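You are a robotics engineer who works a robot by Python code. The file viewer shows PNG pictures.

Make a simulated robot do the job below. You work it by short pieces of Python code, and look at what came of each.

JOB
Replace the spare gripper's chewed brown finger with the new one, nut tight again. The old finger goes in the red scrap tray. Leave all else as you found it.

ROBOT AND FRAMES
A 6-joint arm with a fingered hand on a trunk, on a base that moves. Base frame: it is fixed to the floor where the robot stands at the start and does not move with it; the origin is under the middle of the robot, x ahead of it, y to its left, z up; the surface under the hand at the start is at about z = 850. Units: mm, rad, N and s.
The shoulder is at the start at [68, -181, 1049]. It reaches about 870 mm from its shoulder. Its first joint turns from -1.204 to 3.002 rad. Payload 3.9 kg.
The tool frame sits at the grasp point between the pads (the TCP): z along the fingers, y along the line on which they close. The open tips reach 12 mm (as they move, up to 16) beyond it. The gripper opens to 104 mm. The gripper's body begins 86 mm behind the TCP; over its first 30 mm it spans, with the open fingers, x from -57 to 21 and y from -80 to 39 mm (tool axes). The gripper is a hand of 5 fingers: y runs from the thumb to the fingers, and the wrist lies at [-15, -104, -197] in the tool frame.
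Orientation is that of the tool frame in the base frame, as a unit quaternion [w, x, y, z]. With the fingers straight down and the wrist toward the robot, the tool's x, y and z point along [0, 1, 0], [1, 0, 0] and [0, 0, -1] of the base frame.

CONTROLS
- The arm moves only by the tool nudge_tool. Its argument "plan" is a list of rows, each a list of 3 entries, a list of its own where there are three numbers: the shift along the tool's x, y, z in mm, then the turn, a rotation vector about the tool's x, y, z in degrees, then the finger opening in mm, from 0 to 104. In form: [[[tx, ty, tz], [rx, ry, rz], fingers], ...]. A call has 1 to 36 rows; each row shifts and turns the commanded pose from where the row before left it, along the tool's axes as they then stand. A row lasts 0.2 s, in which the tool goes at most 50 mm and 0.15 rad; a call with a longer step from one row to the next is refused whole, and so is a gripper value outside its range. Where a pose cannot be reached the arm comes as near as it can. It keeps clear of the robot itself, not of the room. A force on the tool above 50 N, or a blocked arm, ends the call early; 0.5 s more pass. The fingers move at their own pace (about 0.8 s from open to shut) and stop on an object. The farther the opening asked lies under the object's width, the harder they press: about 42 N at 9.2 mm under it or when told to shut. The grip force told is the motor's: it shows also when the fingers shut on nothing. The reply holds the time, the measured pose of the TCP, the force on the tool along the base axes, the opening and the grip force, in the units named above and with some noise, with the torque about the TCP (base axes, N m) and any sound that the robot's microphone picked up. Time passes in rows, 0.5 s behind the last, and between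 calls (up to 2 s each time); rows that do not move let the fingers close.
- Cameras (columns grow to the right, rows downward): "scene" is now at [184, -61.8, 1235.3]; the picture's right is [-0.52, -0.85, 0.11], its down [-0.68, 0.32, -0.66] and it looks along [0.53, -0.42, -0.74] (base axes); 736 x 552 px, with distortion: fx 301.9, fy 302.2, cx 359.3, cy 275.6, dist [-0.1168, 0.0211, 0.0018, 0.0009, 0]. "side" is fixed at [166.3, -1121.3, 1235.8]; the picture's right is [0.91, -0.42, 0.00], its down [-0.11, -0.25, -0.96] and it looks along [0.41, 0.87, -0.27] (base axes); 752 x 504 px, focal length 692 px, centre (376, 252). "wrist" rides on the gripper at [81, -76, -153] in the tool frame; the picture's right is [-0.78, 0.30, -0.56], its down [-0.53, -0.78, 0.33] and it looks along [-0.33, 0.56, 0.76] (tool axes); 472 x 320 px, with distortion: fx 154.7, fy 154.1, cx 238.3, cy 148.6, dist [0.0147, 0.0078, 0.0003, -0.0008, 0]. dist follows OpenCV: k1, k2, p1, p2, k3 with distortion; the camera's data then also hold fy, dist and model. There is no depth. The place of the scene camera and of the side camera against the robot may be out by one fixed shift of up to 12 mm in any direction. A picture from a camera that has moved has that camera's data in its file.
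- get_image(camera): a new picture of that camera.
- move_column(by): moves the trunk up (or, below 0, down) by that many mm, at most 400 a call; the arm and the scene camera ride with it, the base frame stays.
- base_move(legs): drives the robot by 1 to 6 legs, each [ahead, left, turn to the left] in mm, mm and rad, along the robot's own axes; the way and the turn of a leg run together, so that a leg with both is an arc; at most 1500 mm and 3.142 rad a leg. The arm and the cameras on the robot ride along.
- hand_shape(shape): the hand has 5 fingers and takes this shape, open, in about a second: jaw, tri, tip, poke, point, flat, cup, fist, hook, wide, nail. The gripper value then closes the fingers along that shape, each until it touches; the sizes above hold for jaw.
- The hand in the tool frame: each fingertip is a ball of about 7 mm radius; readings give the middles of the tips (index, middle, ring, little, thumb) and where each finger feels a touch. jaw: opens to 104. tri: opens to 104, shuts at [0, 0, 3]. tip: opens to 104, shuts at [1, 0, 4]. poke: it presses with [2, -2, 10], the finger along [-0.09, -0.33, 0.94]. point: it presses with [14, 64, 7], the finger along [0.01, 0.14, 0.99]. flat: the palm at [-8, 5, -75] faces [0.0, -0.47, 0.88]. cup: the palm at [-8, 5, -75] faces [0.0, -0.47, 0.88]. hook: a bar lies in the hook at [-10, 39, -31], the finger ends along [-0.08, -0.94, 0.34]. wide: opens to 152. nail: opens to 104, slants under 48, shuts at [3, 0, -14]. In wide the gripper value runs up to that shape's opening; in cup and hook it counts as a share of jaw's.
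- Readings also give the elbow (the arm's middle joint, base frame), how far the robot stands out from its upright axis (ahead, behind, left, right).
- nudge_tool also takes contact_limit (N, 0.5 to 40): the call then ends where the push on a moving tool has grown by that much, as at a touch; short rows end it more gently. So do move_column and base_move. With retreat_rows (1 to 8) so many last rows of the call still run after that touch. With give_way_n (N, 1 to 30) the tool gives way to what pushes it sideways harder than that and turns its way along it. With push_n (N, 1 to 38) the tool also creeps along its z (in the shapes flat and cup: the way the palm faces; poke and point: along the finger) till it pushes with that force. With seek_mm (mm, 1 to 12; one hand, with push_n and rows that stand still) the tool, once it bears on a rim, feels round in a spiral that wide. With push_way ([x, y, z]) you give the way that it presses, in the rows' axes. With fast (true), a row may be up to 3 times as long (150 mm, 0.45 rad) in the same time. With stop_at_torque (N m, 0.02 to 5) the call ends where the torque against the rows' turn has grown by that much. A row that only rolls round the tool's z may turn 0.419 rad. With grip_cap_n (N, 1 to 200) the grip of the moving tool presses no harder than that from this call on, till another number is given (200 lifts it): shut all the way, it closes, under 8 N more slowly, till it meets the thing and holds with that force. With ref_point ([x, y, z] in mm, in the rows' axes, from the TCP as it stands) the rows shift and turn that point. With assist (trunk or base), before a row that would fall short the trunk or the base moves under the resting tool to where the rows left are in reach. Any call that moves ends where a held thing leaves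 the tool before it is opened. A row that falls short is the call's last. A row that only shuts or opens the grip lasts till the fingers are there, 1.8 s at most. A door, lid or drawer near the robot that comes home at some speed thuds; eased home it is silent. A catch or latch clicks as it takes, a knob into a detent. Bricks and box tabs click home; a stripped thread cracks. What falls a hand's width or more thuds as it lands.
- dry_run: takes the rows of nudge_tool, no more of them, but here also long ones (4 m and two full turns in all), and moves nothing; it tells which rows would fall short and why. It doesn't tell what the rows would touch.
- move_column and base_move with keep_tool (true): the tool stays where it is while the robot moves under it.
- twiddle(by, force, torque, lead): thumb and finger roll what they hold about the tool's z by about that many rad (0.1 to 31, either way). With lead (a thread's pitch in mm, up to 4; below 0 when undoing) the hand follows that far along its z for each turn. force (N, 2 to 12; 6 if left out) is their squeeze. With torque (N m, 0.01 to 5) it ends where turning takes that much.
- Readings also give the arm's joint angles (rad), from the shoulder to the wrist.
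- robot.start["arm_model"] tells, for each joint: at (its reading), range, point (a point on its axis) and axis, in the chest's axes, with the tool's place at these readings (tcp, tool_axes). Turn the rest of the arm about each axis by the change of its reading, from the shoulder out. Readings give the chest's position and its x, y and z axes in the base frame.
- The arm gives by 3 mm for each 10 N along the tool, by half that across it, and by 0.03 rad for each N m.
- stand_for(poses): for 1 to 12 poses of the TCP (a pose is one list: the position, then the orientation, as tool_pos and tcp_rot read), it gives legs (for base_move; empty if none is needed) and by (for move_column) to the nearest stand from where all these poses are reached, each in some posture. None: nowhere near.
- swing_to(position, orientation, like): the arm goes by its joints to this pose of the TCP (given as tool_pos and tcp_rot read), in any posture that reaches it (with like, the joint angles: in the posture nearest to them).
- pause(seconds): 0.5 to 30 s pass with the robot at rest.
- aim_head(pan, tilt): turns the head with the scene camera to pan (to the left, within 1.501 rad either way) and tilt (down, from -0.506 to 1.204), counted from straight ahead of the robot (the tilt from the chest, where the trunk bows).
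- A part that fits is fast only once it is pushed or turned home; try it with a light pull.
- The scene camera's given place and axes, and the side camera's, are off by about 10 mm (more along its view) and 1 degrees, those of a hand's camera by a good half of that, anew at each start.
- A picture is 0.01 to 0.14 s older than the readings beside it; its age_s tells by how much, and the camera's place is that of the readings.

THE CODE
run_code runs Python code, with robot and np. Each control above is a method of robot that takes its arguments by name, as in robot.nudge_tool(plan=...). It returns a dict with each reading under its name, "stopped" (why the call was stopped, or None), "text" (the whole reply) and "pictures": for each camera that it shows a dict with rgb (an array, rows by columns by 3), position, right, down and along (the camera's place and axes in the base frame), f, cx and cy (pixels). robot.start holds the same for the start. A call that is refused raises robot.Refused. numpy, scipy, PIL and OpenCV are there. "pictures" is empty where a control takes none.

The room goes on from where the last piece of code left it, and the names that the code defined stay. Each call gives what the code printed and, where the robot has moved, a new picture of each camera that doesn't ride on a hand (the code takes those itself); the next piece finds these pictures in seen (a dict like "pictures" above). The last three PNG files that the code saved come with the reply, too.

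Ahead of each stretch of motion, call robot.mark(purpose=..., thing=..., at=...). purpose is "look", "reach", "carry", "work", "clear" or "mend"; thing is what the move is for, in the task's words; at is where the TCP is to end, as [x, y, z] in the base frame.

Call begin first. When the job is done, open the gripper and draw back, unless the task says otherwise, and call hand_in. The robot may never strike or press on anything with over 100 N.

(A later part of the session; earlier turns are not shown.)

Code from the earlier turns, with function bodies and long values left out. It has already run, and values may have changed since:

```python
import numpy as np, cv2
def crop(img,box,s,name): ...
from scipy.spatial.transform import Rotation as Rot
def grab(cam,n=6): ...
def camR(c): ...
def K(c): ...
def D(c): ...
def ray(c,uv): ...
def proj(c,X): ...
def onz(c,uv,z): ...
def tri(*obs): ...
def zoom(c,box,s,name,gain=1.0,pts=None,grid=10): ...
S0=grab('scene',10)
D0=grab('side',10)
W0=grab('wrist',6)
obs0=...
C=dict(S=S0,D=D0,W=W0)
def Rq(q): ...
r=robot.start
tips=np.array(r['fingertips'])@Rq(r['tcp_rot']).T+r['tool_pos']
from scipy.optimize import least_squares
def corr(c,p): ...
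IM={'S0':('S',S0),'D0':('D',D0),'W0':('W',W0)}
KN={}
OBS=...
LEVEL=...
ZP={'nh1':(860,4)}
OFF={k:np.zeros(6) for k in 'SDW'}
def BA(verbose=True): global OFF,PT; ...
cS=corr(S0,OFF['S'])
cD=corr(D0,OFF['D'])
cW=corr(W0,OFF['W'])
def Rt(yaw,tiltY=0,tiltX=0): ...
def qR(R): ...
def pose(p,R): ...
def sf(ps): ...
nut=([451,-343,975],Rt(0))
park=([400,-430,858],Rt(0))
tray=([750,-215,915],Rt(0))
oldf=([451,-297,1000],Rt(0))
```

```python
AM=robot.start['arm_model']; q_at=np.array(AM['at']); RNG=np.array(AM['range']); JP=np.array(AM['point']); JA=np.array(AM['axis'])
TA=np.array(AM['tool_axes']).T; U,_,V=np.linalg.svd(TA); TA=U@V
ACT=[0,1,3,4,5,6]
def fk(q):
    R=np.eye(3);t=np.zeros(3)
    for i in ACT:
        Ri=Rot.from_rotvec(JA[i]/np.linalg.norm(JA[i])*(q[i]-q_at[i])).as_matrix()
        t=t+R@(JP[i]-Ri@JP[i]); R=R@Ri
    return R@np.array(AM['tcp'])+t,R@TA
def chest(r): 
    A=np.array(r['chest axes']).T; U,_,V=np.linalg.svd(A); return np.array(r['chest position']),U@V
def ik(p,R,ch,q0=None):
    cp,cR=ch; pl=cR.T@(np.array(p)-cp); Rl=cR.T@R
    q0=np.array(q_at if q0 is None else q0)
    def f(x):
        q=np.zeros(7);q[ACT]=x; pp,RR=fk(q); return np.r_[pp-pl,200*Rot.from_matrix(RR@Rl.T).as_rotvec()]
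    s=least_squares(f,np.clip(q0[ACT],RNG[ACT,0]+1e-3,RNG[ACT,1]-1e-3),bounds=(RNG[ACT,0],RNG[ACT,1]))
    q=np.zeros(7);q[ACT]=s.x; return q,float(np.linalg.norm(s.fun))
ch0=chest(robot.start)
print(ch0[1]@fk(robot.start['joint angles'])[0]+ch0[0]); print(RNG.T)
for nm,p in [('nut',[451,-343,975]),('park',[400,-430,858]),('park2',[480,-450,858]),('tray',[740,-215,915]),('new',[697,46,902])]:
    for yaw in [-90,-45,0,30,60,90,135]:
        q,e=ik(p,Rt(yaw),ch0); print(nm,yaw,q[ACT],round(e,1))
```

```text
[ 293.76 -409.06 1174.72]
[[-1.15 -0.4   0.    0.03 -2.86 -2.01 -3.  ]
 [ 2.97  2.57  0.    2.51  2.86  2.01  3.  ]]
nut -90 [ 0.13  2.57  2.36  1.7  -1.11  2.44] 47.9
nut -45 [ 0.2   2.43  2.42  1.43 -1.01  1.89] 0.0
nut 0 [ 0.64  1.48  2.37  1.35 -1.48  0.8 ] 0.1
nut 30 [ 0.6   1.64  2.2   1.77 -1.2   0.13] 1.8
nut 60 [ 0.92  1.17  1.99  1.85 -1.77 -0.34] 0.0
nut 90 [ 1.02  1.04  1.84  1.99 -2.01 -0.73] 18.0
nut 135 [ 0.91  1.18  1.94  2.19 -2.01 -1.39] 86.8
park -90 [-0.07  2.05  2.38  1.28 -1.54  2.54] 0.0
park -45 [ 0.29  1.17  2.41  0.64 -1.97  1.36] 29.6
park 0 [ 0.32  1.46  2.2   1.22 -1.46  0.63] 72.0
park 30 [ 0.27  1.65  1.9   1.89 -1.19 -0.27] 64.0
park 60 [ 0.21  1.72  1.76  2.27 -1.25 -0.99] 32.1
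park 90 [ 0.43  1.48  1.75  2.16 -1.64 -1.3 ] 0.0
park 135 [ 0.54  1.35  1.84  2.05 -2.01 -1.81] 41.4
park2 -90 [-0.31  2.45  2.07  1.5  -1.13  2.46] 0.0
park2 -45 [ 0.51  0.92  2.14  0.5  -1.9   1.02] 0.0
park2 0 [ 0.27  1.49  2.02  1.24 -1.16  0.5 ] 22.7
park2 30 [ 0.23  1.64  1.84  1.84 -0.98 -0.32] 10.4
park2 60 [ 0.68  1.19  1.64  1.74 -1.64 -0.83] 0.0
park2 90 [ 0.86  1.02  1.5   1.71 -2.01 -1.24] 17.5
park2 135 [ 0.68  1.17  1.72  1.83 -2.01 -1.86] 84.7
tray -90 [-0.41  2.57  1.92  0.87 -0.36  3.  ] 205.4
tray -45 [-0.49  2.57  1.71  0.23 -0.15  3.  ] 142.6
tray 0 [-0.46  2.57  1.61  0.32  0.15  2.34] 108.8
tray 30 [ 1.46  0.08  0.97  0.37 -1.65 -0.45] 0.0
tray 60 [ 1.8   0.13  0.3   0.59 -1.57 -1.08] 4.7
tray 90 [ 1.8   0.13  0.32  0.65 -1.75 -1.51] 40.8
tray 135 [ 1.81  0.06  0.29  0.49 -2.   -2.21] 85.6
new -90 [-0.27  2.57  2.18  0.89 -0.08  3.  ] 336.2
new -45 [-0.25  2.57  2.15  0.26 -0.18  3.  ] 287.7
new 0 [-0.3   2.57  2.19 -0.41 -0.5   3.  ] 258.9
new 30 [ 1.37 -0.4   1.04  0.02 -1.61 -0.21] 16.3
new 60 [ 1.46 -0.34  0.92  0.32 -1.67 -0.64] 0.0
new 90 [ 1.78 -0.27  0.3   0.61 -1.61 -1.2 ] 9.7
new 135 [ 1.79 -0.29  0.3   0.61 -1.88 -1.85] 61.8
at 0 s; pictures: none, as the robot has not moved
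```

```python
JAn=np.array([a/np.linalg.norm(a) if np.linalg.norm(a)>0 else a for a in JA])
def rodr(a,t):
    Kx=np.array([[0,-a[2],a[1]],[a[2],0,-a[0]],[-a[1],a[0],0]]); return np.eye(3)+np.sin(t)*Kx+(1-np.cos(t))*Kx@Kx
def fkJ(q):
    R=np.eye(3);t=np.zeros(3);ax=[];pt=[]
    for i in ACT:
        ax.append(R@JAn[i]);pt.append(R@JP[i]+t)
        Ri=rodr(JAn[i],q[i]-q_at[i]); t=t+R@(JP[i]-Ri@JP[i]); R=R@Ri
    p=R@np.array(AM['tcp'])+t; ax=np.array(ax);pt=np.array(pt)
    return p,R@TA,np.r_[np.cross(ax,p-pt).T,200*ax.T]
def ik1(p,R,ch,q0,it=60):
    cp,cR=ch; pl=cR.T@(np.array(p)-cp); Rl=cR.T@R; q=np.array(q0,float)
    for k in range(it):
        pp,RR,J=fkJ(q); e=np.r_[pl-pp,200*cv2.Rodrigues(Rl@RR.T)[0].ravel()]
        if np.linalg.norm(e)<.05: break
        d=np.linalg.solve(J.T@J+(5+np.linalg.norm(e)*5)*np.eye(6),J.T@e); d*=min(1,.5/np.abs(d).max())
        q[ACT]=np.clip(q[ACT]+d,RNG[ACT,0],RNG[ACT,1])
    return q,float(np.linalg.norm(e)),float(np.linalg.svd(J)[1][-1])
rs=np.random.RandomState(0)
def ikall(p,R,ch,n=14):
    sols=[];best=1e9
    for k in range(n):
        q0=q_at if k==0 else RNG[:,0]+rs.rand(7)*(RNG[:,1]-RNG[:,0])
        q,e,s=ik1(p,R,ch,q0); best=min(best,e)
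        if e<1 and not any(np.abs(q-a).max()<.05 for a,_ in sols): sols.append((q,s))
    return sols,best
for nm,p in [('nut',[451,-343,975]),('park',[400,-430,858]),('park2',[500,-450,858]),('park3',[560,-330,858]),('tray',[740,-215,915]),('new',[697,46,902])]:
    for yaw in [-90,-45,0,30,60,90]:
        s,b=ikall(p,Rt(yaw),ch0); print(nm,yaw,round(b),[(np.round(q[ACT],1).tolist(),round(v)) for q,v in s])
def rel(p0,R0,p1,R1): return [(R0.T@(np.array(p1)-p0)).tolist(),np.degrees(Rot.from_matrix(R0.T@R1).as_rotvec()).tolist()]
p0=np.array(robot.start['tool_pos']);R0=Rq(robot.start['tcp_rot'])
for p,R in [nut,park,tray,([697,46,902],Rt(-90)),([697,46,902],Rt(90)),([697,46,902],Rt(0))]:
    print(p,robot.dry_run(plan=[rel(p0,R0,p,R)+[50]])['text'])
```

```text
nut -90 56 []
nut -45 0 [([0.2, 2.4, 2.4, 1.4, -1.0, 1.9], 49)]
nut 0 0 [([0.6, 1.5, 2.4, 1.3, -1.5, 0.8], 0), ([0.9, 1.3, 2.0, -1.8, 1.7, -2.8], 28)]
nut 30 0 [([0.8, 1.3, 1.8, -1.5, 1.6, 2.9], 26), ([0.4, 1.8, 1.8, -1.2, 1.1, 2.8], 28)]
nut 60 0 [([0.9, 1.2, 2.0, 1.8, -1.8, -0.3], 41), ([1.0, 1.0, 1.6, -1.5, 1.9, 2.4], 55)]
nut 90 0 [([-0.1, 2.2, 1.5, -0.3, 1.4, 1.3], 76)]
park -90 0 [([-0.1, 2.1, 2.4, 1.3, -1.5, 2.5], 38)]
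park -45 38 []
park 0 88 []
park 30 85 []
park 60 39 []
park 90 0 [([0.4, 1.5, 1.7, 2.2, -1.6, -1.3], 21), ([-0.0, 2.0, 1.7, 2.6, -1.3, -1.7], 21), ([0.6, 1.2, 1.3, -1.3, 1.9, 1.5], 35)]
park2 -90 0 [([-0.4, 2.5, 2.0, 1.6, -1.1, 2.4], 62), ([-0.4, 2.5, 1.6, -1.4, 1.1, -1.2], 80)]
park2 -45 0 [([0.6, 0.8, 2.0, 0.3, -1.9, 0.9], 39), ([0.6, 1.2, 1.8, -2.4, 1.7, -2.3], 49), ([-0.1, 1.9, 2.1, 1.0, -1.1, 1.7], 49)]
park2 0 10 []
park2 30 0 [([0.4, 1.4, 1.8, 1.6, -1.2, -0.3], 17), ([0.0, 1.9, 1.8, 2.1, -0.7, -0.4], 12), ([-0.1, 1.8, 1.5, -0.8, 0.8, 2.2], 34)]
park2 60 0 [([0.8, 1.1, 1.6, 1.6, -1.8, -0.8], 50), ([0.9, 1.0, 1.1, -1.7, 1.8, 1.9], 57), ([-0.4, 2.0, 1.3, -0.2, 1.1, 1.4], 55)]
park2 90 40 []
park3 -90 37 []
park3 -45 0 [([0.9, 0.1, 1.8, -0.4, -2.0, 0.5], 85)]
park3 0 0 [([0.8, 0.5, 2.0, 0.5, -1.9, 0.2], 59), ([-0.3, 2.3, 2.1, 0.9, -0.4, 1.4], 41)]
park3 30 0 [([0.8, 0.7, 1.9, 1.0, -1.8, -0.2], 64), ([0.9, 0.8, 1.5, -2.0, 1.6, 2.7], 77), ([-0.4, 2.2, 1.7, -0.3, 0.4, 2.1], 49)]
park3 60 0 [([1.0, 0.6, 1.7, 1.3, -1.9, -0.6], 73), ([1.0, 0.7, 1.2, -1.9, 1.8, 2.1], 80)]
park3 90 0 [([-0.7, 2.5, 1.2, 0.2, 1.2, 1.0], 68)]
tray -90 19 []
tray -45 0 [([1.5, -0.2, 0.8, -0.5, -1.6, 0.8], 69), ([1.4, 0.1, 1.1, 2.7, 1.7, -2.6], 74)]
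tray 0 0 [([1.4, -0.0, 1.1, -0.0, -1.6, 0.0], 86)]
tray 30 0 [([1.5, 0.1, 1.0, 0.4, -1.6, -0.5], 65)]
tray 60 7 []
tray 90 53 []
new -90 45 []
new -45 31 []
new 0 5 []
new 30 38 []
new 60 0 [([1.5, -0.3, 0.9, 0.3, -1.7, -0.6], 62), ([1.5, -0.1, 0.7, -2.7, 1.6, 2.3], 55)]
new 90 10 []
[451, -343, 975] would fall short: row 1 (row 1: the arm can't take that pose from this posture; short by 225.0 mm and 0.0 rad; another posture of the arm reaches the last pose; with assist the robot looks for a place from which the rows are in reach)
fingertips at the last pose, as now bent (base frame): [[509.0, -335.0, 974.0], [510.0, -352.0, 973.0], [510.0, -369.0, 977.0], [508.0, -384.0, 996.0], [392.0, -341.0, 975.0]]
[400, -430, 858] would fall short: row 1 (row 1: the arm can't take that pose from this posture; short by 316.0 mm and 0.0 rad; the last pose is in reach with the trunk moved by 200.0 mm; with assist the robot looks for a place from which the rows are in reach)
fingertips at the last pose, as now bent (base frame): [[458.0, -422.0, 857.0], [459.0, -439.0, 856.0], [459.0, -456.0, 860.0], [457.0, -471.0, 879.0], [341.0, -428.0, 857.0]]
[750, -215, 915] would fall short: row 1 (row 1: joint 2 at its end (1 is at the shoulder); short by 323.0 mm and 0.0 rad; another posture of the arm reaches the last pose; with assist the robot looks for a place from which the rows are in reach)
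fingertips at the last pose, as now bent (base frame): [[808.0, -207.0, 915.0], [809.0, -224.0, 914.0], [809.0, -241.0, 918.0], [807.0, -256.0, 936.0], [691.0, -213.0, 915.0]]
[697, 46, 902] would fall short: row 1 (row 1: joint 2 at its end (1 is at the shoulder); short by 545.0 mm and 1.292 rad; no clear posture reaches the last pose from here; it does with the base 424.0 mm ahead and 424.0 to the left and the trunk moved by 150.0; it does with the tool turned by [0.367, -0.367, 0.0] rad about the base axes; with assist the robot looks for a place from which the rows are in reach)
fingertips at the last pose, as now bent (base frame): [[703.0, -10.0, 902.0], [686.0, -11.0, 901.0], [669.0, -11.0, 905.0], [654.0, -9.0, 924.0], [697.0, 107.0, 903.0]]
[697, 46, 902] would fall short: row 1 (row 1: joint 2 at its end (1 is at the shoulder); short by 490.0 mm and 1.152 rad; the last pose is in reach with the trunk moved by -50.0 mm; with assist the robot looks for a place from which the rows are in reach)
fingertips at the last pose, as now bent (base frame): [[691.0, 106.0, 902.0], [708.0, 107.0, 901.0], [725.0, 107.0, 905.0], [740.0, 105.0, 924.0], [697.0, -11.0, 903.0]]
[697, 46, 902] would fall short: row 1 (row 1: joint 2 at its end (1 is at the shoulder); short by 513.0 mm and 0.0 rad; the last pose is in reach with the trunk moved by 50.0 mm; with assist the robot looks for a place from which the rows are in reach)
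fingertips at the last pose, as now bent (base frame): [[755.0, 54.0, 902.0], [756.0, 37.0, 901.0], [756.0, 20.0, 905.0], [754.0, 5.0, 924.0], [638.0, 48.0, 903.0]]
at 0 s; pictures: scene, side
```

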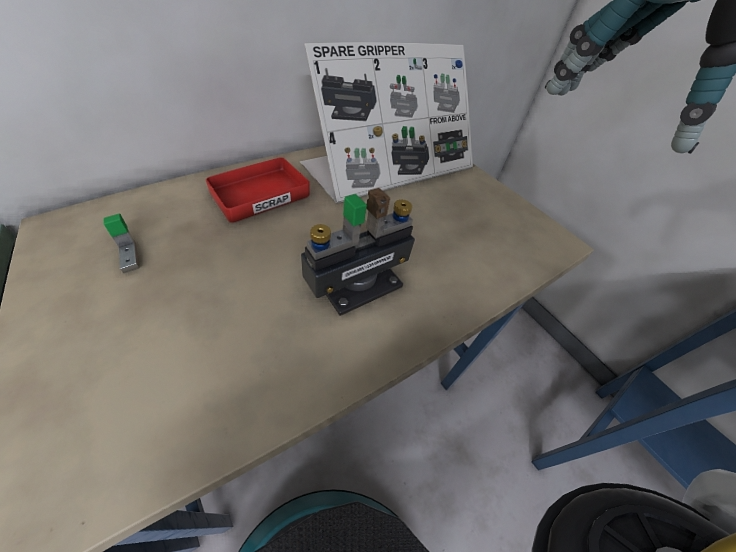

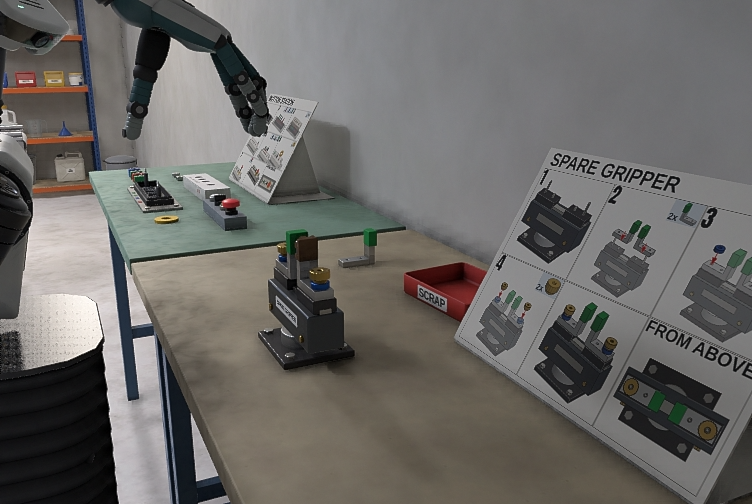

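```python
def chest_at(bx,by,h,ch=ch0):
    Rz=Rot.from_euler('z',h,degrees=True).as_matrix(); return Rz@ch[0]+[bx,by,0],Rz@ch[1]
qn=np.array([1.0,0.4,0,1.7,0.3,-1.7,0.2])
def qual(p,R,ch,q0=qn):
    q,e,s=ik1(p,R,ch,q0,40); m=np.min(np.minimum(q-RNG[:,0],RNG[:,1]-q)[ACT])
    return q,e,s,m
import time
t=time.time()
for h in [-40,-20,0,20]:
  for bx in [-150,-75,0]:
    for by in [-150,0,150]:
        ch=chest_at(bx,by,h); out=[]
        for p,R in [([451,-343,975],Rt(0)),([451,-297,1060],Rt(0)),([540,-380,858],Rt(0)),([730,-215,915],Rt(0)),([697,46,902],Rt(-90))]:
            q,e,s,m=qual(p,R,ch); out.append('%3d/%.2f'%(s,m) if e<1 else '  --%3d '%e)
        print(h,bx,by,out)
print(time.time()-t)
for uv in [(447,388),(226,522),(535,464),(600,392)]: print(onz(cS,uv,0))
print(onz(cS,(520,305),820),onz(cS,(330,490),250),onz(cS,(330,490),150))
```

```text
-40 -150 -150 ['  --383 ', '  --410 ', '  --278 ', '  --501 ', '  --831 ']
-40 -150 0 ['  -- 99 ', '  --134 ', '  -- 76 ', '  --358 ', '  --699 ']
-40 -150 150 ['  -- 21 ', '  -- 19 ', '  -- 93 ', '  --259 ', '  --561 ']
-40 -75 -150 ['  --454 ', '  --507 ', '  --338 ', '  --458 ', '  --852 ']
-40 -75 0 ['  --111 ', '  --151 ', '  -- 56 ', '  --312 ', '  --664 ']
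-40 -75 150 [' 68/0.18', ' 68/0.11', '  -- 41 ', '  --191 ', '  --521 ']
-40 0 -150 ['  --513 ', '  --544 ', '  --387 ', '  --623 ', '  --819 ']
-40 0 0 ['  --119 ', '  --180 ', '  -- 67 ', '  --261 ', '  --699 ']
-40 0 150 ['104/0.02', '  -- 35 ', ' 51/0.23', '  --118 ', '  --516 ']
-20 -150 -150 ['  -- 96 ', '  --132 ', '  --  5 ', '  --204 ', '  --573 ']
-20 -150 0 ['105/0.11', ' 97/0.02', ' 50/0.28', '  --122 ', '  --413 ']
-20 -150 150 [' 64/0.30', ' 64/0.18', '  -- 35 ', '  --134 ', '  --262 ']
-20 -75 -150 ['  --143 ', '  --197 ', '  -- 46 ', '  --190 ', '  --555 ']
-20 -75 0 ['  -- 37 ', '  -- 75 ', '102/0.30', '  -- 65 ', '  --399 ']
-20 -75 150 [' 88/0.05', '  -- 29 ', ' 48/0.57', '  -- 78 ', '  --246 ']
-20 0 -150 ['  --223 ', '  --300 ', '  -- 82 ', '  --201 ', '  --534 ']
-20 0 0 ['  --116 ', '  --173 ', ' 93/0.14', ' 34/0.00', '  --385 ']
-20 0 150 ['  -- 24 ', '  -- 94 ', ' 87/0.33', '  -- 14 ', '  --228 ']
0 -150 -150 ['  -- 38 ', '  -- 62 ', '109/0.32', '  -- 74 ', '  --322 ']
0 -150 0 ['  -- 16 ', '  -- 65 ', ' 85/0.41', '  -- 68 ', '  --158 ']
0 -150 150 [' 62/0.16', '  --  9 ', ' 26/0.57', '  -- 82 ', '  --106 ']
0 -75 -150 ['  --110 ', '  --134 ', ' 86/0.12', '  --  9 ', '  --309 ']
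0 -75 0 ['  -- 45 ', '  --149 ', ' 78/0.26', '  7/0.24', '  --205 ']
0 -75 150 [' 39/0.24', '  -- 44 ', ' 61/0.46', '  -- 27 ', '  --163 ']
0 0 -150 ['  --186 ', '  --195 ', '  -- 14 ', ' 86/0.08', '  --283 ']
0 0 0 ['  0/0.15', '  --134 ', ' 48/0.29', ' 91/0.36', '  --130 ']
0 0 150 ['  -- 50 ', ' 18/0.17', ' 38/0.62', ' 66/0.44', '  --  4 ']
20 -150 -150 ['  -- 58 ', '  --151 ', ' 60/0.28', '  -- 18 ', '  --141 ']
20 -150 0 ['  -- 55 ', '  -- 25 ', ' 24/0.74', '  -- 28 ', '  -- 93 ']
20 -150 150 ['  -- 83 ', '  -- 17 ', ' 23/0.72', '  -- 56 ', '  -- 63 ']
20 -75 -150 ['  --  6 ', '  --191 ', ' 18/0.37', ' 76/0.44', '  --103 ']
20 -75 0 ['  -- 91 ', '  -- 29 ', '  -- 88 ', ' 68/0.43', '  -- 49 ']
20 -75 150 ['  --138 ', '  -- 84 ', '  -- 85 ', ' 34/0.59', '  --  9 ']
20 0 -150 ['  -- 73 ', '  --147 ', '  -- 52 ', '102/0.18', '  -- 68 ']
20 0 0 ['  --120 ', '  -- 84 ', '  --131 ', ' 75/0.20', '  --  9 ']
20 0 150 ['  --187 ', '  --124 ', '  --127 ', ' 50/0.39', '  -- 47 ']
2.6715497970581055
[ 329.19 -755.3     0.  ]
[337.44 195.86   0.  ]
[ -98.13 -860.68    0.  ]
[  -93.43 -1401.27     0.  ]
[ 281.21 -534.3   820.  ] [ 242.32 -132.69  250.  ] [ 247.59 -137.92  150.  ]
at 0 s; pictures: none, as the robot has not moved
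```

```python
def chest_dz(dz,dx=0): return (ch0[0]+[dx,0,dz],ch0[1])
def qual2(p,R,ch):
    best=None
    for q0 in [qn,np.array([0.3,0.6,0,1.5,0.8,-1.3,0.5]),np.array([0.5,-0.1,0,1.2,-0.8,-1.3,1.5])]:
        a=qual(p,R,ch,q0)
        if best is None or (a[1]<1 and (best[1]>=1 or a[3]>best[3])) or (best[1]>=1 and a[1]<best[1]): best=a
        if best[1]<1 and best[3]>.15: break
    return best
for dz in [120,200,280]:
 for h in [-20,0,20,40]:
  for bx in [-100,0]:
    for by in [-100,0,100,250]:
        ch=chest_at(bx,by,h,chest_dz(dz,-15)); out=[];ok=0
        for p,R in [([451,-343,975],Rt(0)),([451,-297,1060],Rt(0)),([540,-380,858],Rt(0)),([730,-215,915],Rt(0)),([697,46,902],Rt(-90))]:
            q,e,s,m=qual2(p,R,ch); out.append('%3d/%.2f'%(s,m) if e<1 else '  --%3d '%e); ok+=e<1
        if ok>=3 or '--' not in out[-1]: print(dz,h,bx,by,out)
```

```text
120 -20 -100 0 ['100/0.20', ' 94/0.03', ' 74/0.30', '  -- 92 ', '  --403 ']
120 -20 -100 100 ['103/0.28', '102/0.09', ' 16/0.38', '  -- 95 ', '  --293 ']
120 0 -100 100 [' 56/0.40', ' 57/0.08', ' 70/0.71', '  -- 48 ', '  -- 91 ']
120 20 -100 -100 ['  -- 47 ', ' 20/0.15', ' 50/0.66', ' 49/0.63', '  --106 ']
120 20 0 100 ['  --188 ', '  --151 ', '  --138 ', ' 68/0.60', ' 52/0.06']
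120 20 0 250 ['  --205 ', '  --196 ', '  -- 35 ', ' 38/0.76', ' 76/0.05']
120 40 -100 250 ['  --116 ', '  -- 56 ', '  -- 19 ', '  -- 51 ', ' 23/0.32']
200 -20 -100 0 ['104/0.24', ' 96/0.10', ' 56/0.31', '  --102 ', '  --393 ']
200 -20 0 100 [' 81/0.29', ' 67/0.00', ' 90/0.56', '  -- 30 ', '  --278 ']
200 0 -100 -100 [' 76/0.24', ' 72/0.02', '107/0.53', '  -- 54 ', '  --221 ']
200 0 -100 0 [' 70/0.37', ' 62/0.06', ' 94/0.75', '  -- 52 ', '  --137 ']
200 0 -100 100 [' 64/0.58', ' 58/0.28', ' 61/0.90', '  -- 57 ', '  -- 98 ']
200 0 0 -100 [' 45/0.10', '  -- 61 ', ' 90/0.59', ' 78/0.19', '  --231 ']
200 0 0 0 [' 19/0.20', ' 25/0.09', ' 86/0.73', ' 80/0.38', '  --128 ']
200 20 -100 -100 ['  -- 40 ', '  3/0.15', ' 74/0.81', ' 32/0.48', '  --113 ']
200 20 0 100 ['  --183 ', '  --164 ', '  -- 51 ', ' 74/0.78', ' 36/0.23']
200 20 0 250 ['  --188 ', '  --211 ', ' 16/0.52', ' 35/0.79', ' 67/0.20']
200 40 0 0 ['  --177 ', '  --195 ', '  --173 ', '  -- 55 ', ' 58/0.03']
280 -20 0 0 [' 85/0.31', ' 72/0.10', '100/0.36', '  -- 37 ', '  --379 ']
280 -20 0 100 [' 92/0.49', ' 76/0.21', ' 68/0.55', '  -- 55 ', '  --264 ']
280 0 -100 -100 [' 88/0.46', ' 80/0.23', ' 96/0.51', '  -- 65 ', '  --217 ']
280 0 -100 0 [' 84/0.58', ' 72/0.27', ' 77/0.71', '  -- 64 ', '  --145 ']
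280 0 -100 100 [' 78/0.75', ' 66/0.48', ' 25/0.52', '  -- 75 ', '  --115 ']
280 0 0 -100 [' 61/0.28', ' 53/0.08', ' 98/0.56', ' 57/0.21', '  --222 ']
280 0 0 0 [' 47/0.33', ' 35/0.16', ' 93/0.83', ' 59/0.38', '  --197 ']
280 20 -100 -100 [' 25/0.37', ' 24/0.22', ' 88/1.01', '  -- 11 ', '  --125 ']
280 20 0 250 ['  -- 75 ', '  --144 ', '  --  2 ', '  --  4 ', ' 44/0.42']
280 40 0 0 ['  --153 ', '  --158 ', '  --137 ', ' 43/1.01', ' 30/0.28']
280 40 0 100 ['  --239 ', '  --221 ', '  -- 43 ', '  --  2 ', ' 64/0.16']
280 40 0 250 ['  --284 ', '  --252 ', '  -- 22 ', ' 17/0.69', ' 64/0.18']
at 0 s; pictures: none, as the robot has not moved
```

```python
def show(r,keys=('stopped','time','tool_pos','tcp_rot','ft_force','ft_torque','width','grip_force','fingertips','joint angles')):
    print(r['text'])
robot.mark(purpose='reach',thing="nut on the brown finger",at=[451,-343,974])
r=robot.hand_shape(shape='tip'); show(r); rt=r
S1=grab('scene',6); D1=grab('side',6); W1=grab('wrist',6)
r=robot.move_column(by=260); show(r); last=r
tips=np.array(rt['fingertips'])@Rq(rt['tcp_rot']).T+rt['tool_pos']
zoom(S1,(500,0,736,170),4,'a.png',1.3,pts=proj(corr(S1,OFF['S']),tips)); zoom(D1,(100,0,300,150),5,'b.png',1.5,pts=proj(corr(D1,OFF['D']),tips)); zoom(W1,(200,110,300,250),7,'c.png',1.5,pts=proj(corr(W1,OFF['W']),tips))
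```

```text
time: 0.9
tool_pos: [296.5, -414.3, 1173.1]
tcp_rot: [0.0, 0.707, 0.707, 0.0]
ft_force: [0.3, 0.4, 0.0]
ft_torque: [-0.02, 0.0, 0.0]
width: 103.1
grip_force: 0.1
shape: tip
fingertips: [[0.3, 57.7, 3.5], [-9.7, -3.6, -41.4], [-25.0, -7.9, -50.4], [-36.4, -10.5, -54.9], [0.6, -59.0, 1.6]]
joint angles: [1.176, 2.035, 0.0, 2.079, 2.119, -1.63, 0.45]
elbow: [-37.6, -478.4, 1157.8]
trunk travel left (down, up): [-166.0, 291.0]
robot x, y, heading: [-2.7, 3.3, -0.005]
stands out: [363.0, 284.0, 284.0, 560.0]
chest position: [28.0, -3.0, 1056.5]
chest axes: [[0.9756, 0.0008, -0.2196], [0.0, 1.0, 0.0038], [0.2196, -0.0037, 0.9756]]
head pan, tilt: [-0.557, 0.653]
time: 4.7
tool_pos: [293.6, -413.6, 1431.3]
tcp_rot: [-0.001, 0.707, 0.707, 0.002]
ft_force: [0.2, 0.4, -0.4]
ft_torque: [0.03, -0.01, 0.03]
width: 104.0
grip_force: 0.0
shape: tip
fingertips: [[-0.5, 58.3, 2.1], [-9.6, -4.0, -46.1], [-24.5, -7.3, -55.9], [-37.5, -8.2, -60.3], [-0.2, -60.1, 2.3]]
joint angles: [0.712, 2.14, 0.0, 2.042, 2.115, -1.382, 0.4]
elbow: [-83.4, -460.2, 1480.2]
trunk travel left (down, up): [-426.0, 31.0]
robot x, y, heading: [-2.7, 3.3, -0.005]
stands out: [362.0, 284.0, 284.0, 544.0]
chest position: [-28.7, -5.0, 1322.0]
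chest axes: [[1.0, 0.0, -0.0027], [0.0, 1.0, 0.0037], [0.0027, -0.0037, 1.0]]
head pan, tilt: [-0.557, 0.653]
at 5 s; pictures: scene, side, a.png, b.png, c.png
```

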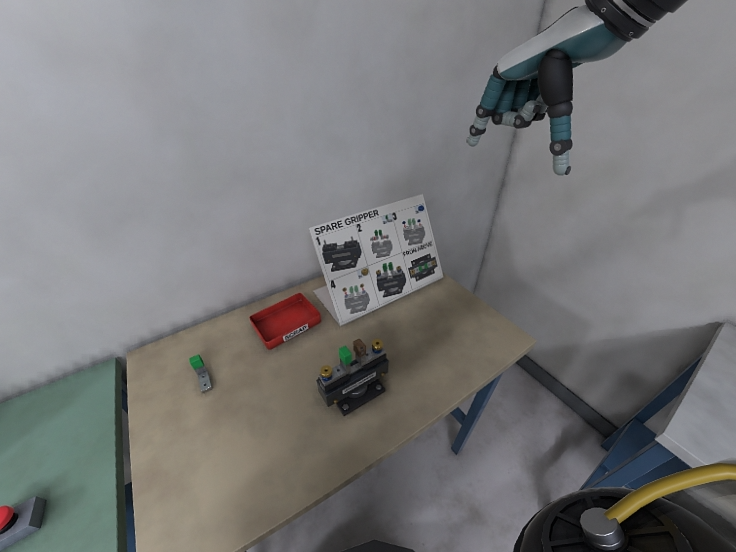

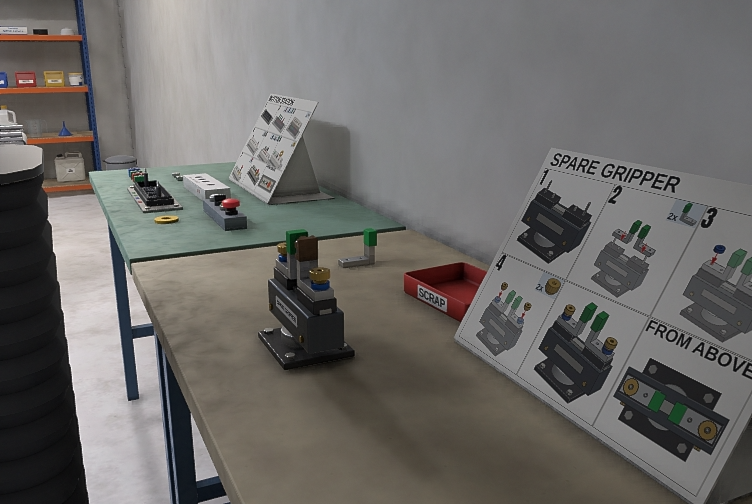

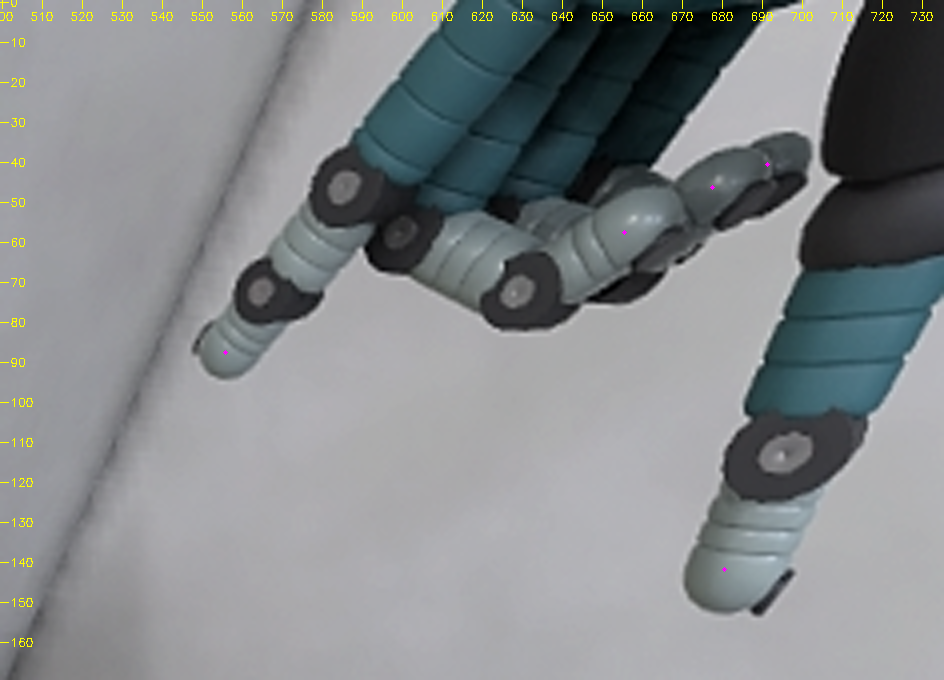

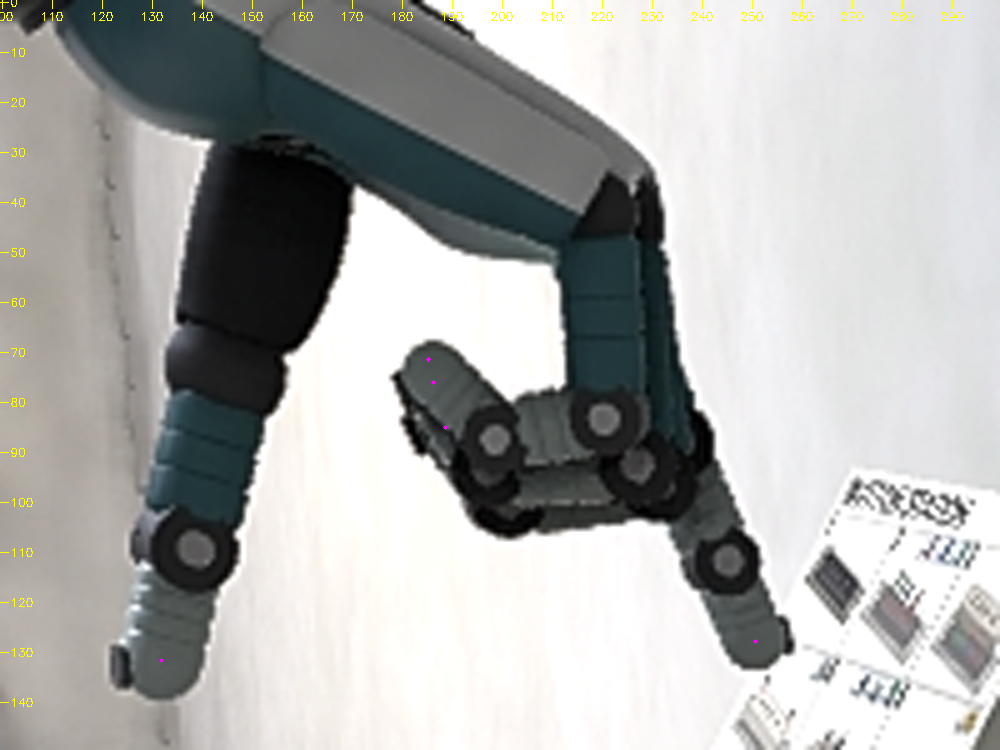

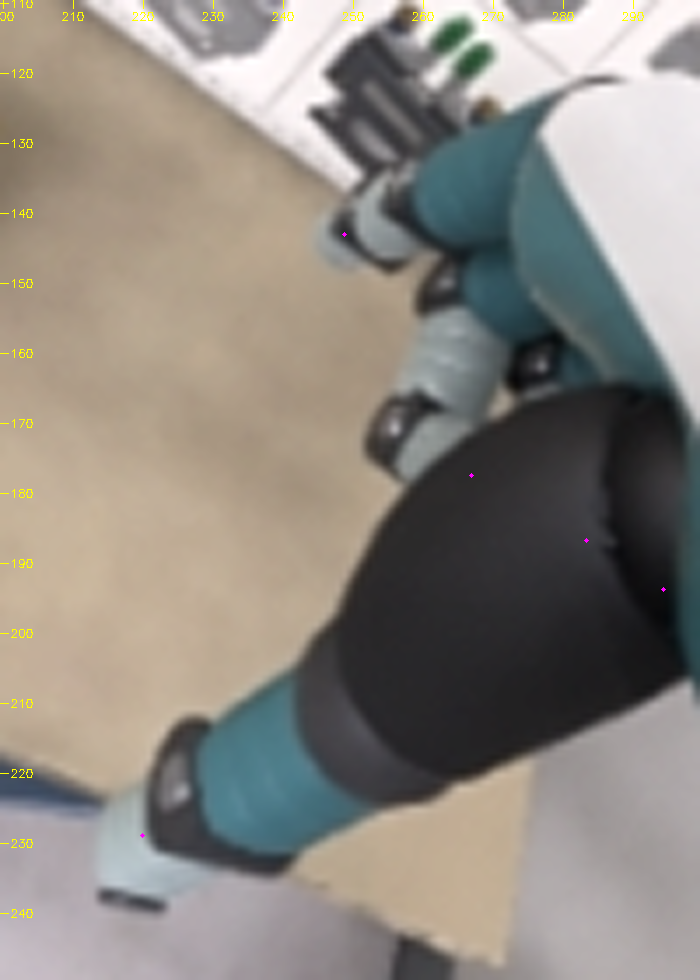

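```python
ch1=chest(last); S2=grab('scene',8); W2=grab('wrist',6)
for nm,p in [('pre',[451,-343,1070]),('nut',[451,-343,975]),('fing',[451,-297,1050]),('park',[510,-460,858]),('park2',[510,-510,858]),('tray',[730,-200,915])]:
    s,b=ikall(p,Rt(0),ch1); print(nm,round(b),[(np.round(q[ACT],2).tolist(),round(v)) for q,v in s])
for h in [20,30,40,50,60]:
  for bx,by in [(0,0),(0,100),(0,200),(50,0),(50,100)]:
    ch=chest_at(bx,by,h,ch1); out=[]
    for p,R in [([730,-190,915],Rt(0)),([730,-190,915],Rt(-30)),([697,46,902],Rt(-90)),([697,46,980],Rt(-90))]:
        q,e,s,m=qual2(p,R,ch); out.append('%3d/%.2f'%(s,m) if e<1 else '  --%3d '%e)
    print(h,bx,by,out)
q0=np.array(last['joint angles']); q1=ik1([451,-343,1070],Rt(0),ch1,qn)[0]
for t in np.linspace(0,1,11):
    p,R=fk(q0+(q1-q0)*t); print(ch1[1]@p+ch1[0],(ch1[1]@R)[:,2])
print(robot.dry_run(plan=[rel(np.array(last['tool_pos']),Rq(last['tcp_rot']),[451,-343,1070],Rt(0))+[50]])['text'])
zoom(S2,(305,325,405,425),10,'a.png',1.3); zoom(S2,(460,110,590,190),7,'b.png',1.3)
```

```text
pre 0 [([0.22, 0.71, 2.18, 0.64, -1.63, 0.38], 43), ([-0.56, 2.26, 1.84, -1.69, 0.28, -2.3], 20), ([-0.54, 1.97, 2.19, 0.68, -0.57, 1.4], 50)]
nut 0 [([0.07, 0.57, 2.06, 0.47, -1.42, 0.25], 63), ([0.09, 0.94, 1.79, -2.3, 1.15, -2.95], 71)]
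fing 0 [([0.26, 0.4, 2.2, 0.38, -1.76, 0.23], 52), ([-0.7, 2.17, 2.2, 0.38, -0.53, 1.85], 57), ([0.27, 0.88, 1.96, -2.33, 1.45, -2.84], 64)]
park 0 [([0.27, 0.57, 1.35, 0.64, -1.01, -0.14], 82), ([0.3, 0.74, 1.01, -2.15, 0.86, 2.65], 63)]
park2 0 [([0.35, 0.64, 1.18, 0.76, -0.97, -0.28], 69), ([0.39, 0.76, 0.8, -2.02, 0.84, 2.43], 57)]
tray 11 []
20 0 0 [' 79/0.72', ' 70/0.62', '  -- 63 ', '  -- 49 ']
20 0 100 [' 63/0.88', ' 65/0.80', '  -- 36 ', '  -- 28 ']
20 0 200 [' 24/0.53', ' 40/0.59', '  -- 19 ', '  2/0.01']
20 50 0 ['104/0.74', ' 98/0.62', '  -- 30 ', '  -- 53 ']
20 50 100 [' 86/0.90', ' 93/0.78', '  --  2 ', ' 44/0.18']
30 0 0 [' 85/0.91', ' 85/0.76', '  -- 44 ', '  -- 27 ']
30 0 100 [' 66/1.02', ' 74/0.85', '  -- 15 ', ' 20/0.28']
30 0 200 [' 42/0.87', ' 54/0.89', ' 23/0.34', ' 53/0.19']
30 50 0 [' 90/0.84', ' 95/0.63', '  -- 11 ', ' 29/0.16']
30 50 100 [' 67/1.03', ' 79/0.75', ' 52/0.23', ' 71/0.03']
40 0 0 [' 67/1.00', ' 76/0.70', '  -- 23 ', '  --  3 ']
40 0 100 [' 42/0.99', ' 57/0.88', ' 31/0.32', ' 56/0.08']
40 0 200 [' 28/0.89', ' 38/1.01', ' 53/0.25', ' 66/0.05']
40 50 0 [' 51/0.88', ' 69/0.63', ' 39/0.20', '  --  6 ']
40 50 100 ['  -- 27 ', ' 32/0.78', ' 72/0.09', '  -- 31 ']
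50 0 0 ['  -- 22 ', ' 38/0.83', ' 14/0.25', ' 48/0.04']
50 0 100 ['  -- 28 ', '  -- 42 ', ' 54/0.14', '  -- 20 ']
50 0 200 ['  --  8 ', '  -- 66 ', ' 56/0.14', '  -- 19 ']
50 50 0 ['  --102 ', '  -- 23 ', ' 64/0.03', '  -- 50 ']
50 50 100 ['  -- 60 ', '  --119 ', '  -- 10 ', '  -- 74 ']
60 0 0 ['  -- 98 ', '  --109 ', ' 46/0.10', '  -- 35 ']
60 0 100 ['  -- 47 ', '  --108 ', ' 52/0.04', '  -- 49 ']
60 0 200 ['  -- 85 ', '  --102 ', ' 36/0.17', '  --  7 ']
60 50 0 ['  --160 ', '  --130 ', '  -- 27 ', '  -- 95 ']
60 50 100 ['  -- 78 ', '  --200 ', '  -- 25 ', '  -- 74 ']
[ 294.29 -409.58 1434.31] [ 0.  0. -1.]
[ 323.27 -421.62 1400.89] [-0.02 -0.03 -1.  ]
[ 351.12 -428.69 1365.28] [-0.03 -0.05 -1.  ]
[ 376.96 -430.84 1327.99] [-0.03 -0.07 -1.  ]
[ 400.   -428.31 1289.6 ] [-0.03 -0.08 -1.  ]
[ 419.57 -421.5  1250.76] [-0.02 -0.08 -1.  ]
[ 435.12 -410.91 1212.09] [-0.01 -0.07 -1.  ]
[ 446.26 -397.14 1174.19] [-0.   -0.06 -1.  ]
[ 452.71 -380.83 1137.59] [ 0.   -0.04 -1.  ]
[ 454.31 -362.59 1102.74] [ 0.   -0.02 -1.  ]
[ 451. -343. 1070.] [ 0.  0. -1.]
would fall short: row 1 (row 1: the arm can't take that pose from this posture; short by 352.0 mm and 0.0 rad; another posture of the arm reaches the last pose; with assist the robot looks for a place from which the rows are in reach)
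fingertips at the last pose, as now bent (base frame): [[511.0, -344.0, 1071.0], [449.0, -352.0, 1120.0], [446.0, -368.0, 1128.0], [444.0, -380.0, 1134.0], [393.0, -344.0, 1071.0]]
at 5 s; pictures: scene, side, a.png, b.png
```

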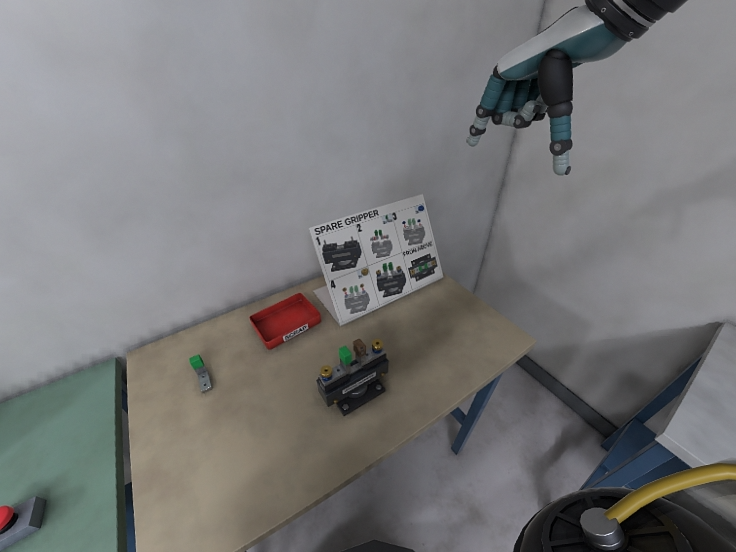

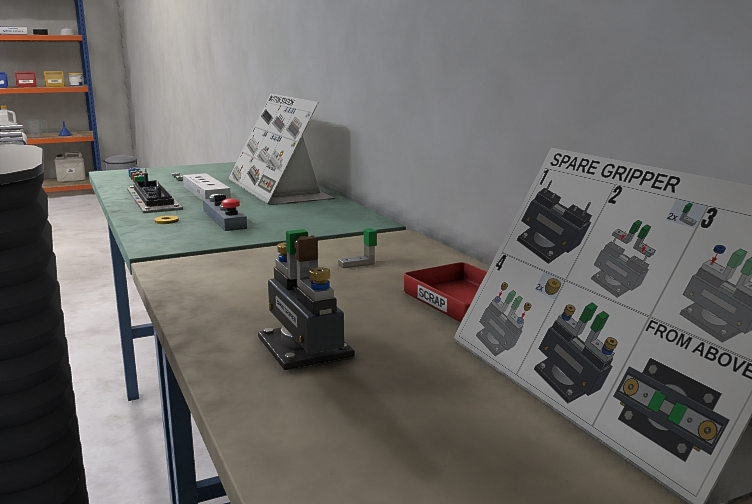

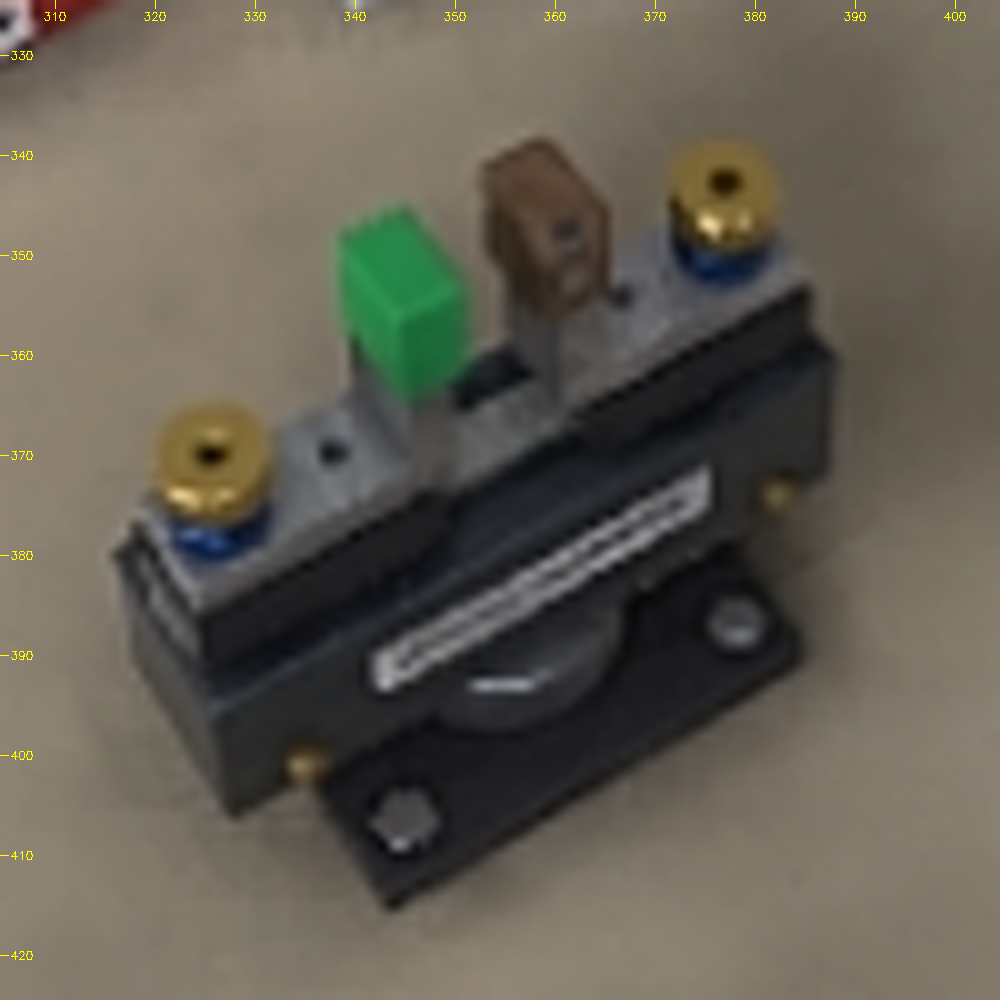

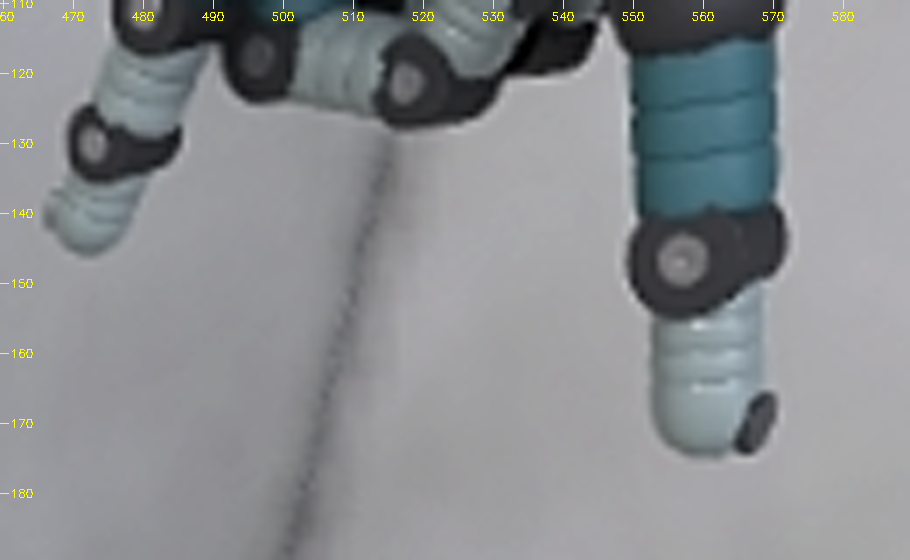

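```python
IM['S2']=('S',S2); IM['S1']=('S',S1); IM['D1']=('D',D1)
for n,uv in dict(nutR=(377,342.7),nutL=(325.6,370),pinL=(337.7,369.7),pinR=(366.7,354.2),boltFL=(345,406),boltFR=(378.2,386.2),portL=(335,401),portR=(382.2,374),gtopFL=(344.7,355.8),gtopBR=(345,345)).items(): OBS.append((n,'S2',uv,0.5))
def tipsb(r): return np.array(r['fingertips'])@Rq(r['tcp_rot']).T+r['tool_pos']
t=tipsb(last); KN['idx2']=t[0];KN['th2']=t[4]
OBS+=[('idx2','S2',(472.2,140.3),1),('th2','S2',(560.4,167.3),1)]
t=tipsb(rt); KN['idx1']=t[0];KN['th1']=t[4]
OBS+=[('idx1','S1',(556,87.6),1),('idx1','D1',(250.6,127.3),.8),('th1','D1',(132.4,131.5),.8)]
BA(False); print(PT['nutR'])
tgt=[PT['nutR'][0],PT['nutR'][1],1040]
q1=ik1(tgt,Rt(0),ch1,qn)[0]
r=robot.swing_to(position=[float(a) for a in tgt],orientation=qR(Rt(0)),like=q1.tolist()); show(r); last=r
S3=grab('scene',8); D3=grab('side',8); W3=grab('wrist',8); r3=r
zoom(W3,(0,0,472,320),2,'a.png',1.2,grid=50); zoom(W3,(150,110,290,250),7,'b.png',1.3,pts=proj(corr(W3,OFF['W']),list(PT.values())[:14]))
zoom(D3,(230,170,400,310),6,'c.png',1.5,pts=proj(corr(D3,OFF['D']),tipsb(r)))
```

```text
[ 451.45 -342.55  981.67]
time: 9.2
tool_pos: [451.1, -343.4, 1041.1]
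tcp_rot: [0.001, 0.707, 0.708, 0.0]
ft_force: [-1.1, 0.0, -1.1]
ft_torque: [0.02, -0.02, -0.01]
width: 104.0
grip_force: 0.1
shape: tip
fingertips: [[-0.5, 58.3, 2.1], [-9.6, -4.0, -46.1], [-24.5, -7.3, -55.9], [-37.5, -8.2, -60.3], [-0.2, -60.1, 2.3]]
joint angles: [0.171, 0.653, 0.0, 2.159, 0.565, -1.581, 0.342]
elbow: [84.5, -385.1, 1071.6]
trunk travel left (down, up): [-426.0, 31.0]
robot x, y, heading: [-2.7, 3.3, -0.005]
stands out: [519.0, 284.0, 284.0, 462.0]
chest position: [-28.8, -4.8, 1322.1]
chest axes: [[1.0, 0.0, -0.0037], [0.0, 1.0, 0.0032], [0.0037, -0.0032, 1.0]]
head pan, tilt: [-0.557, 0.653]
at 9 s; pictures: scene, side, a.png, b.png, c.png
```

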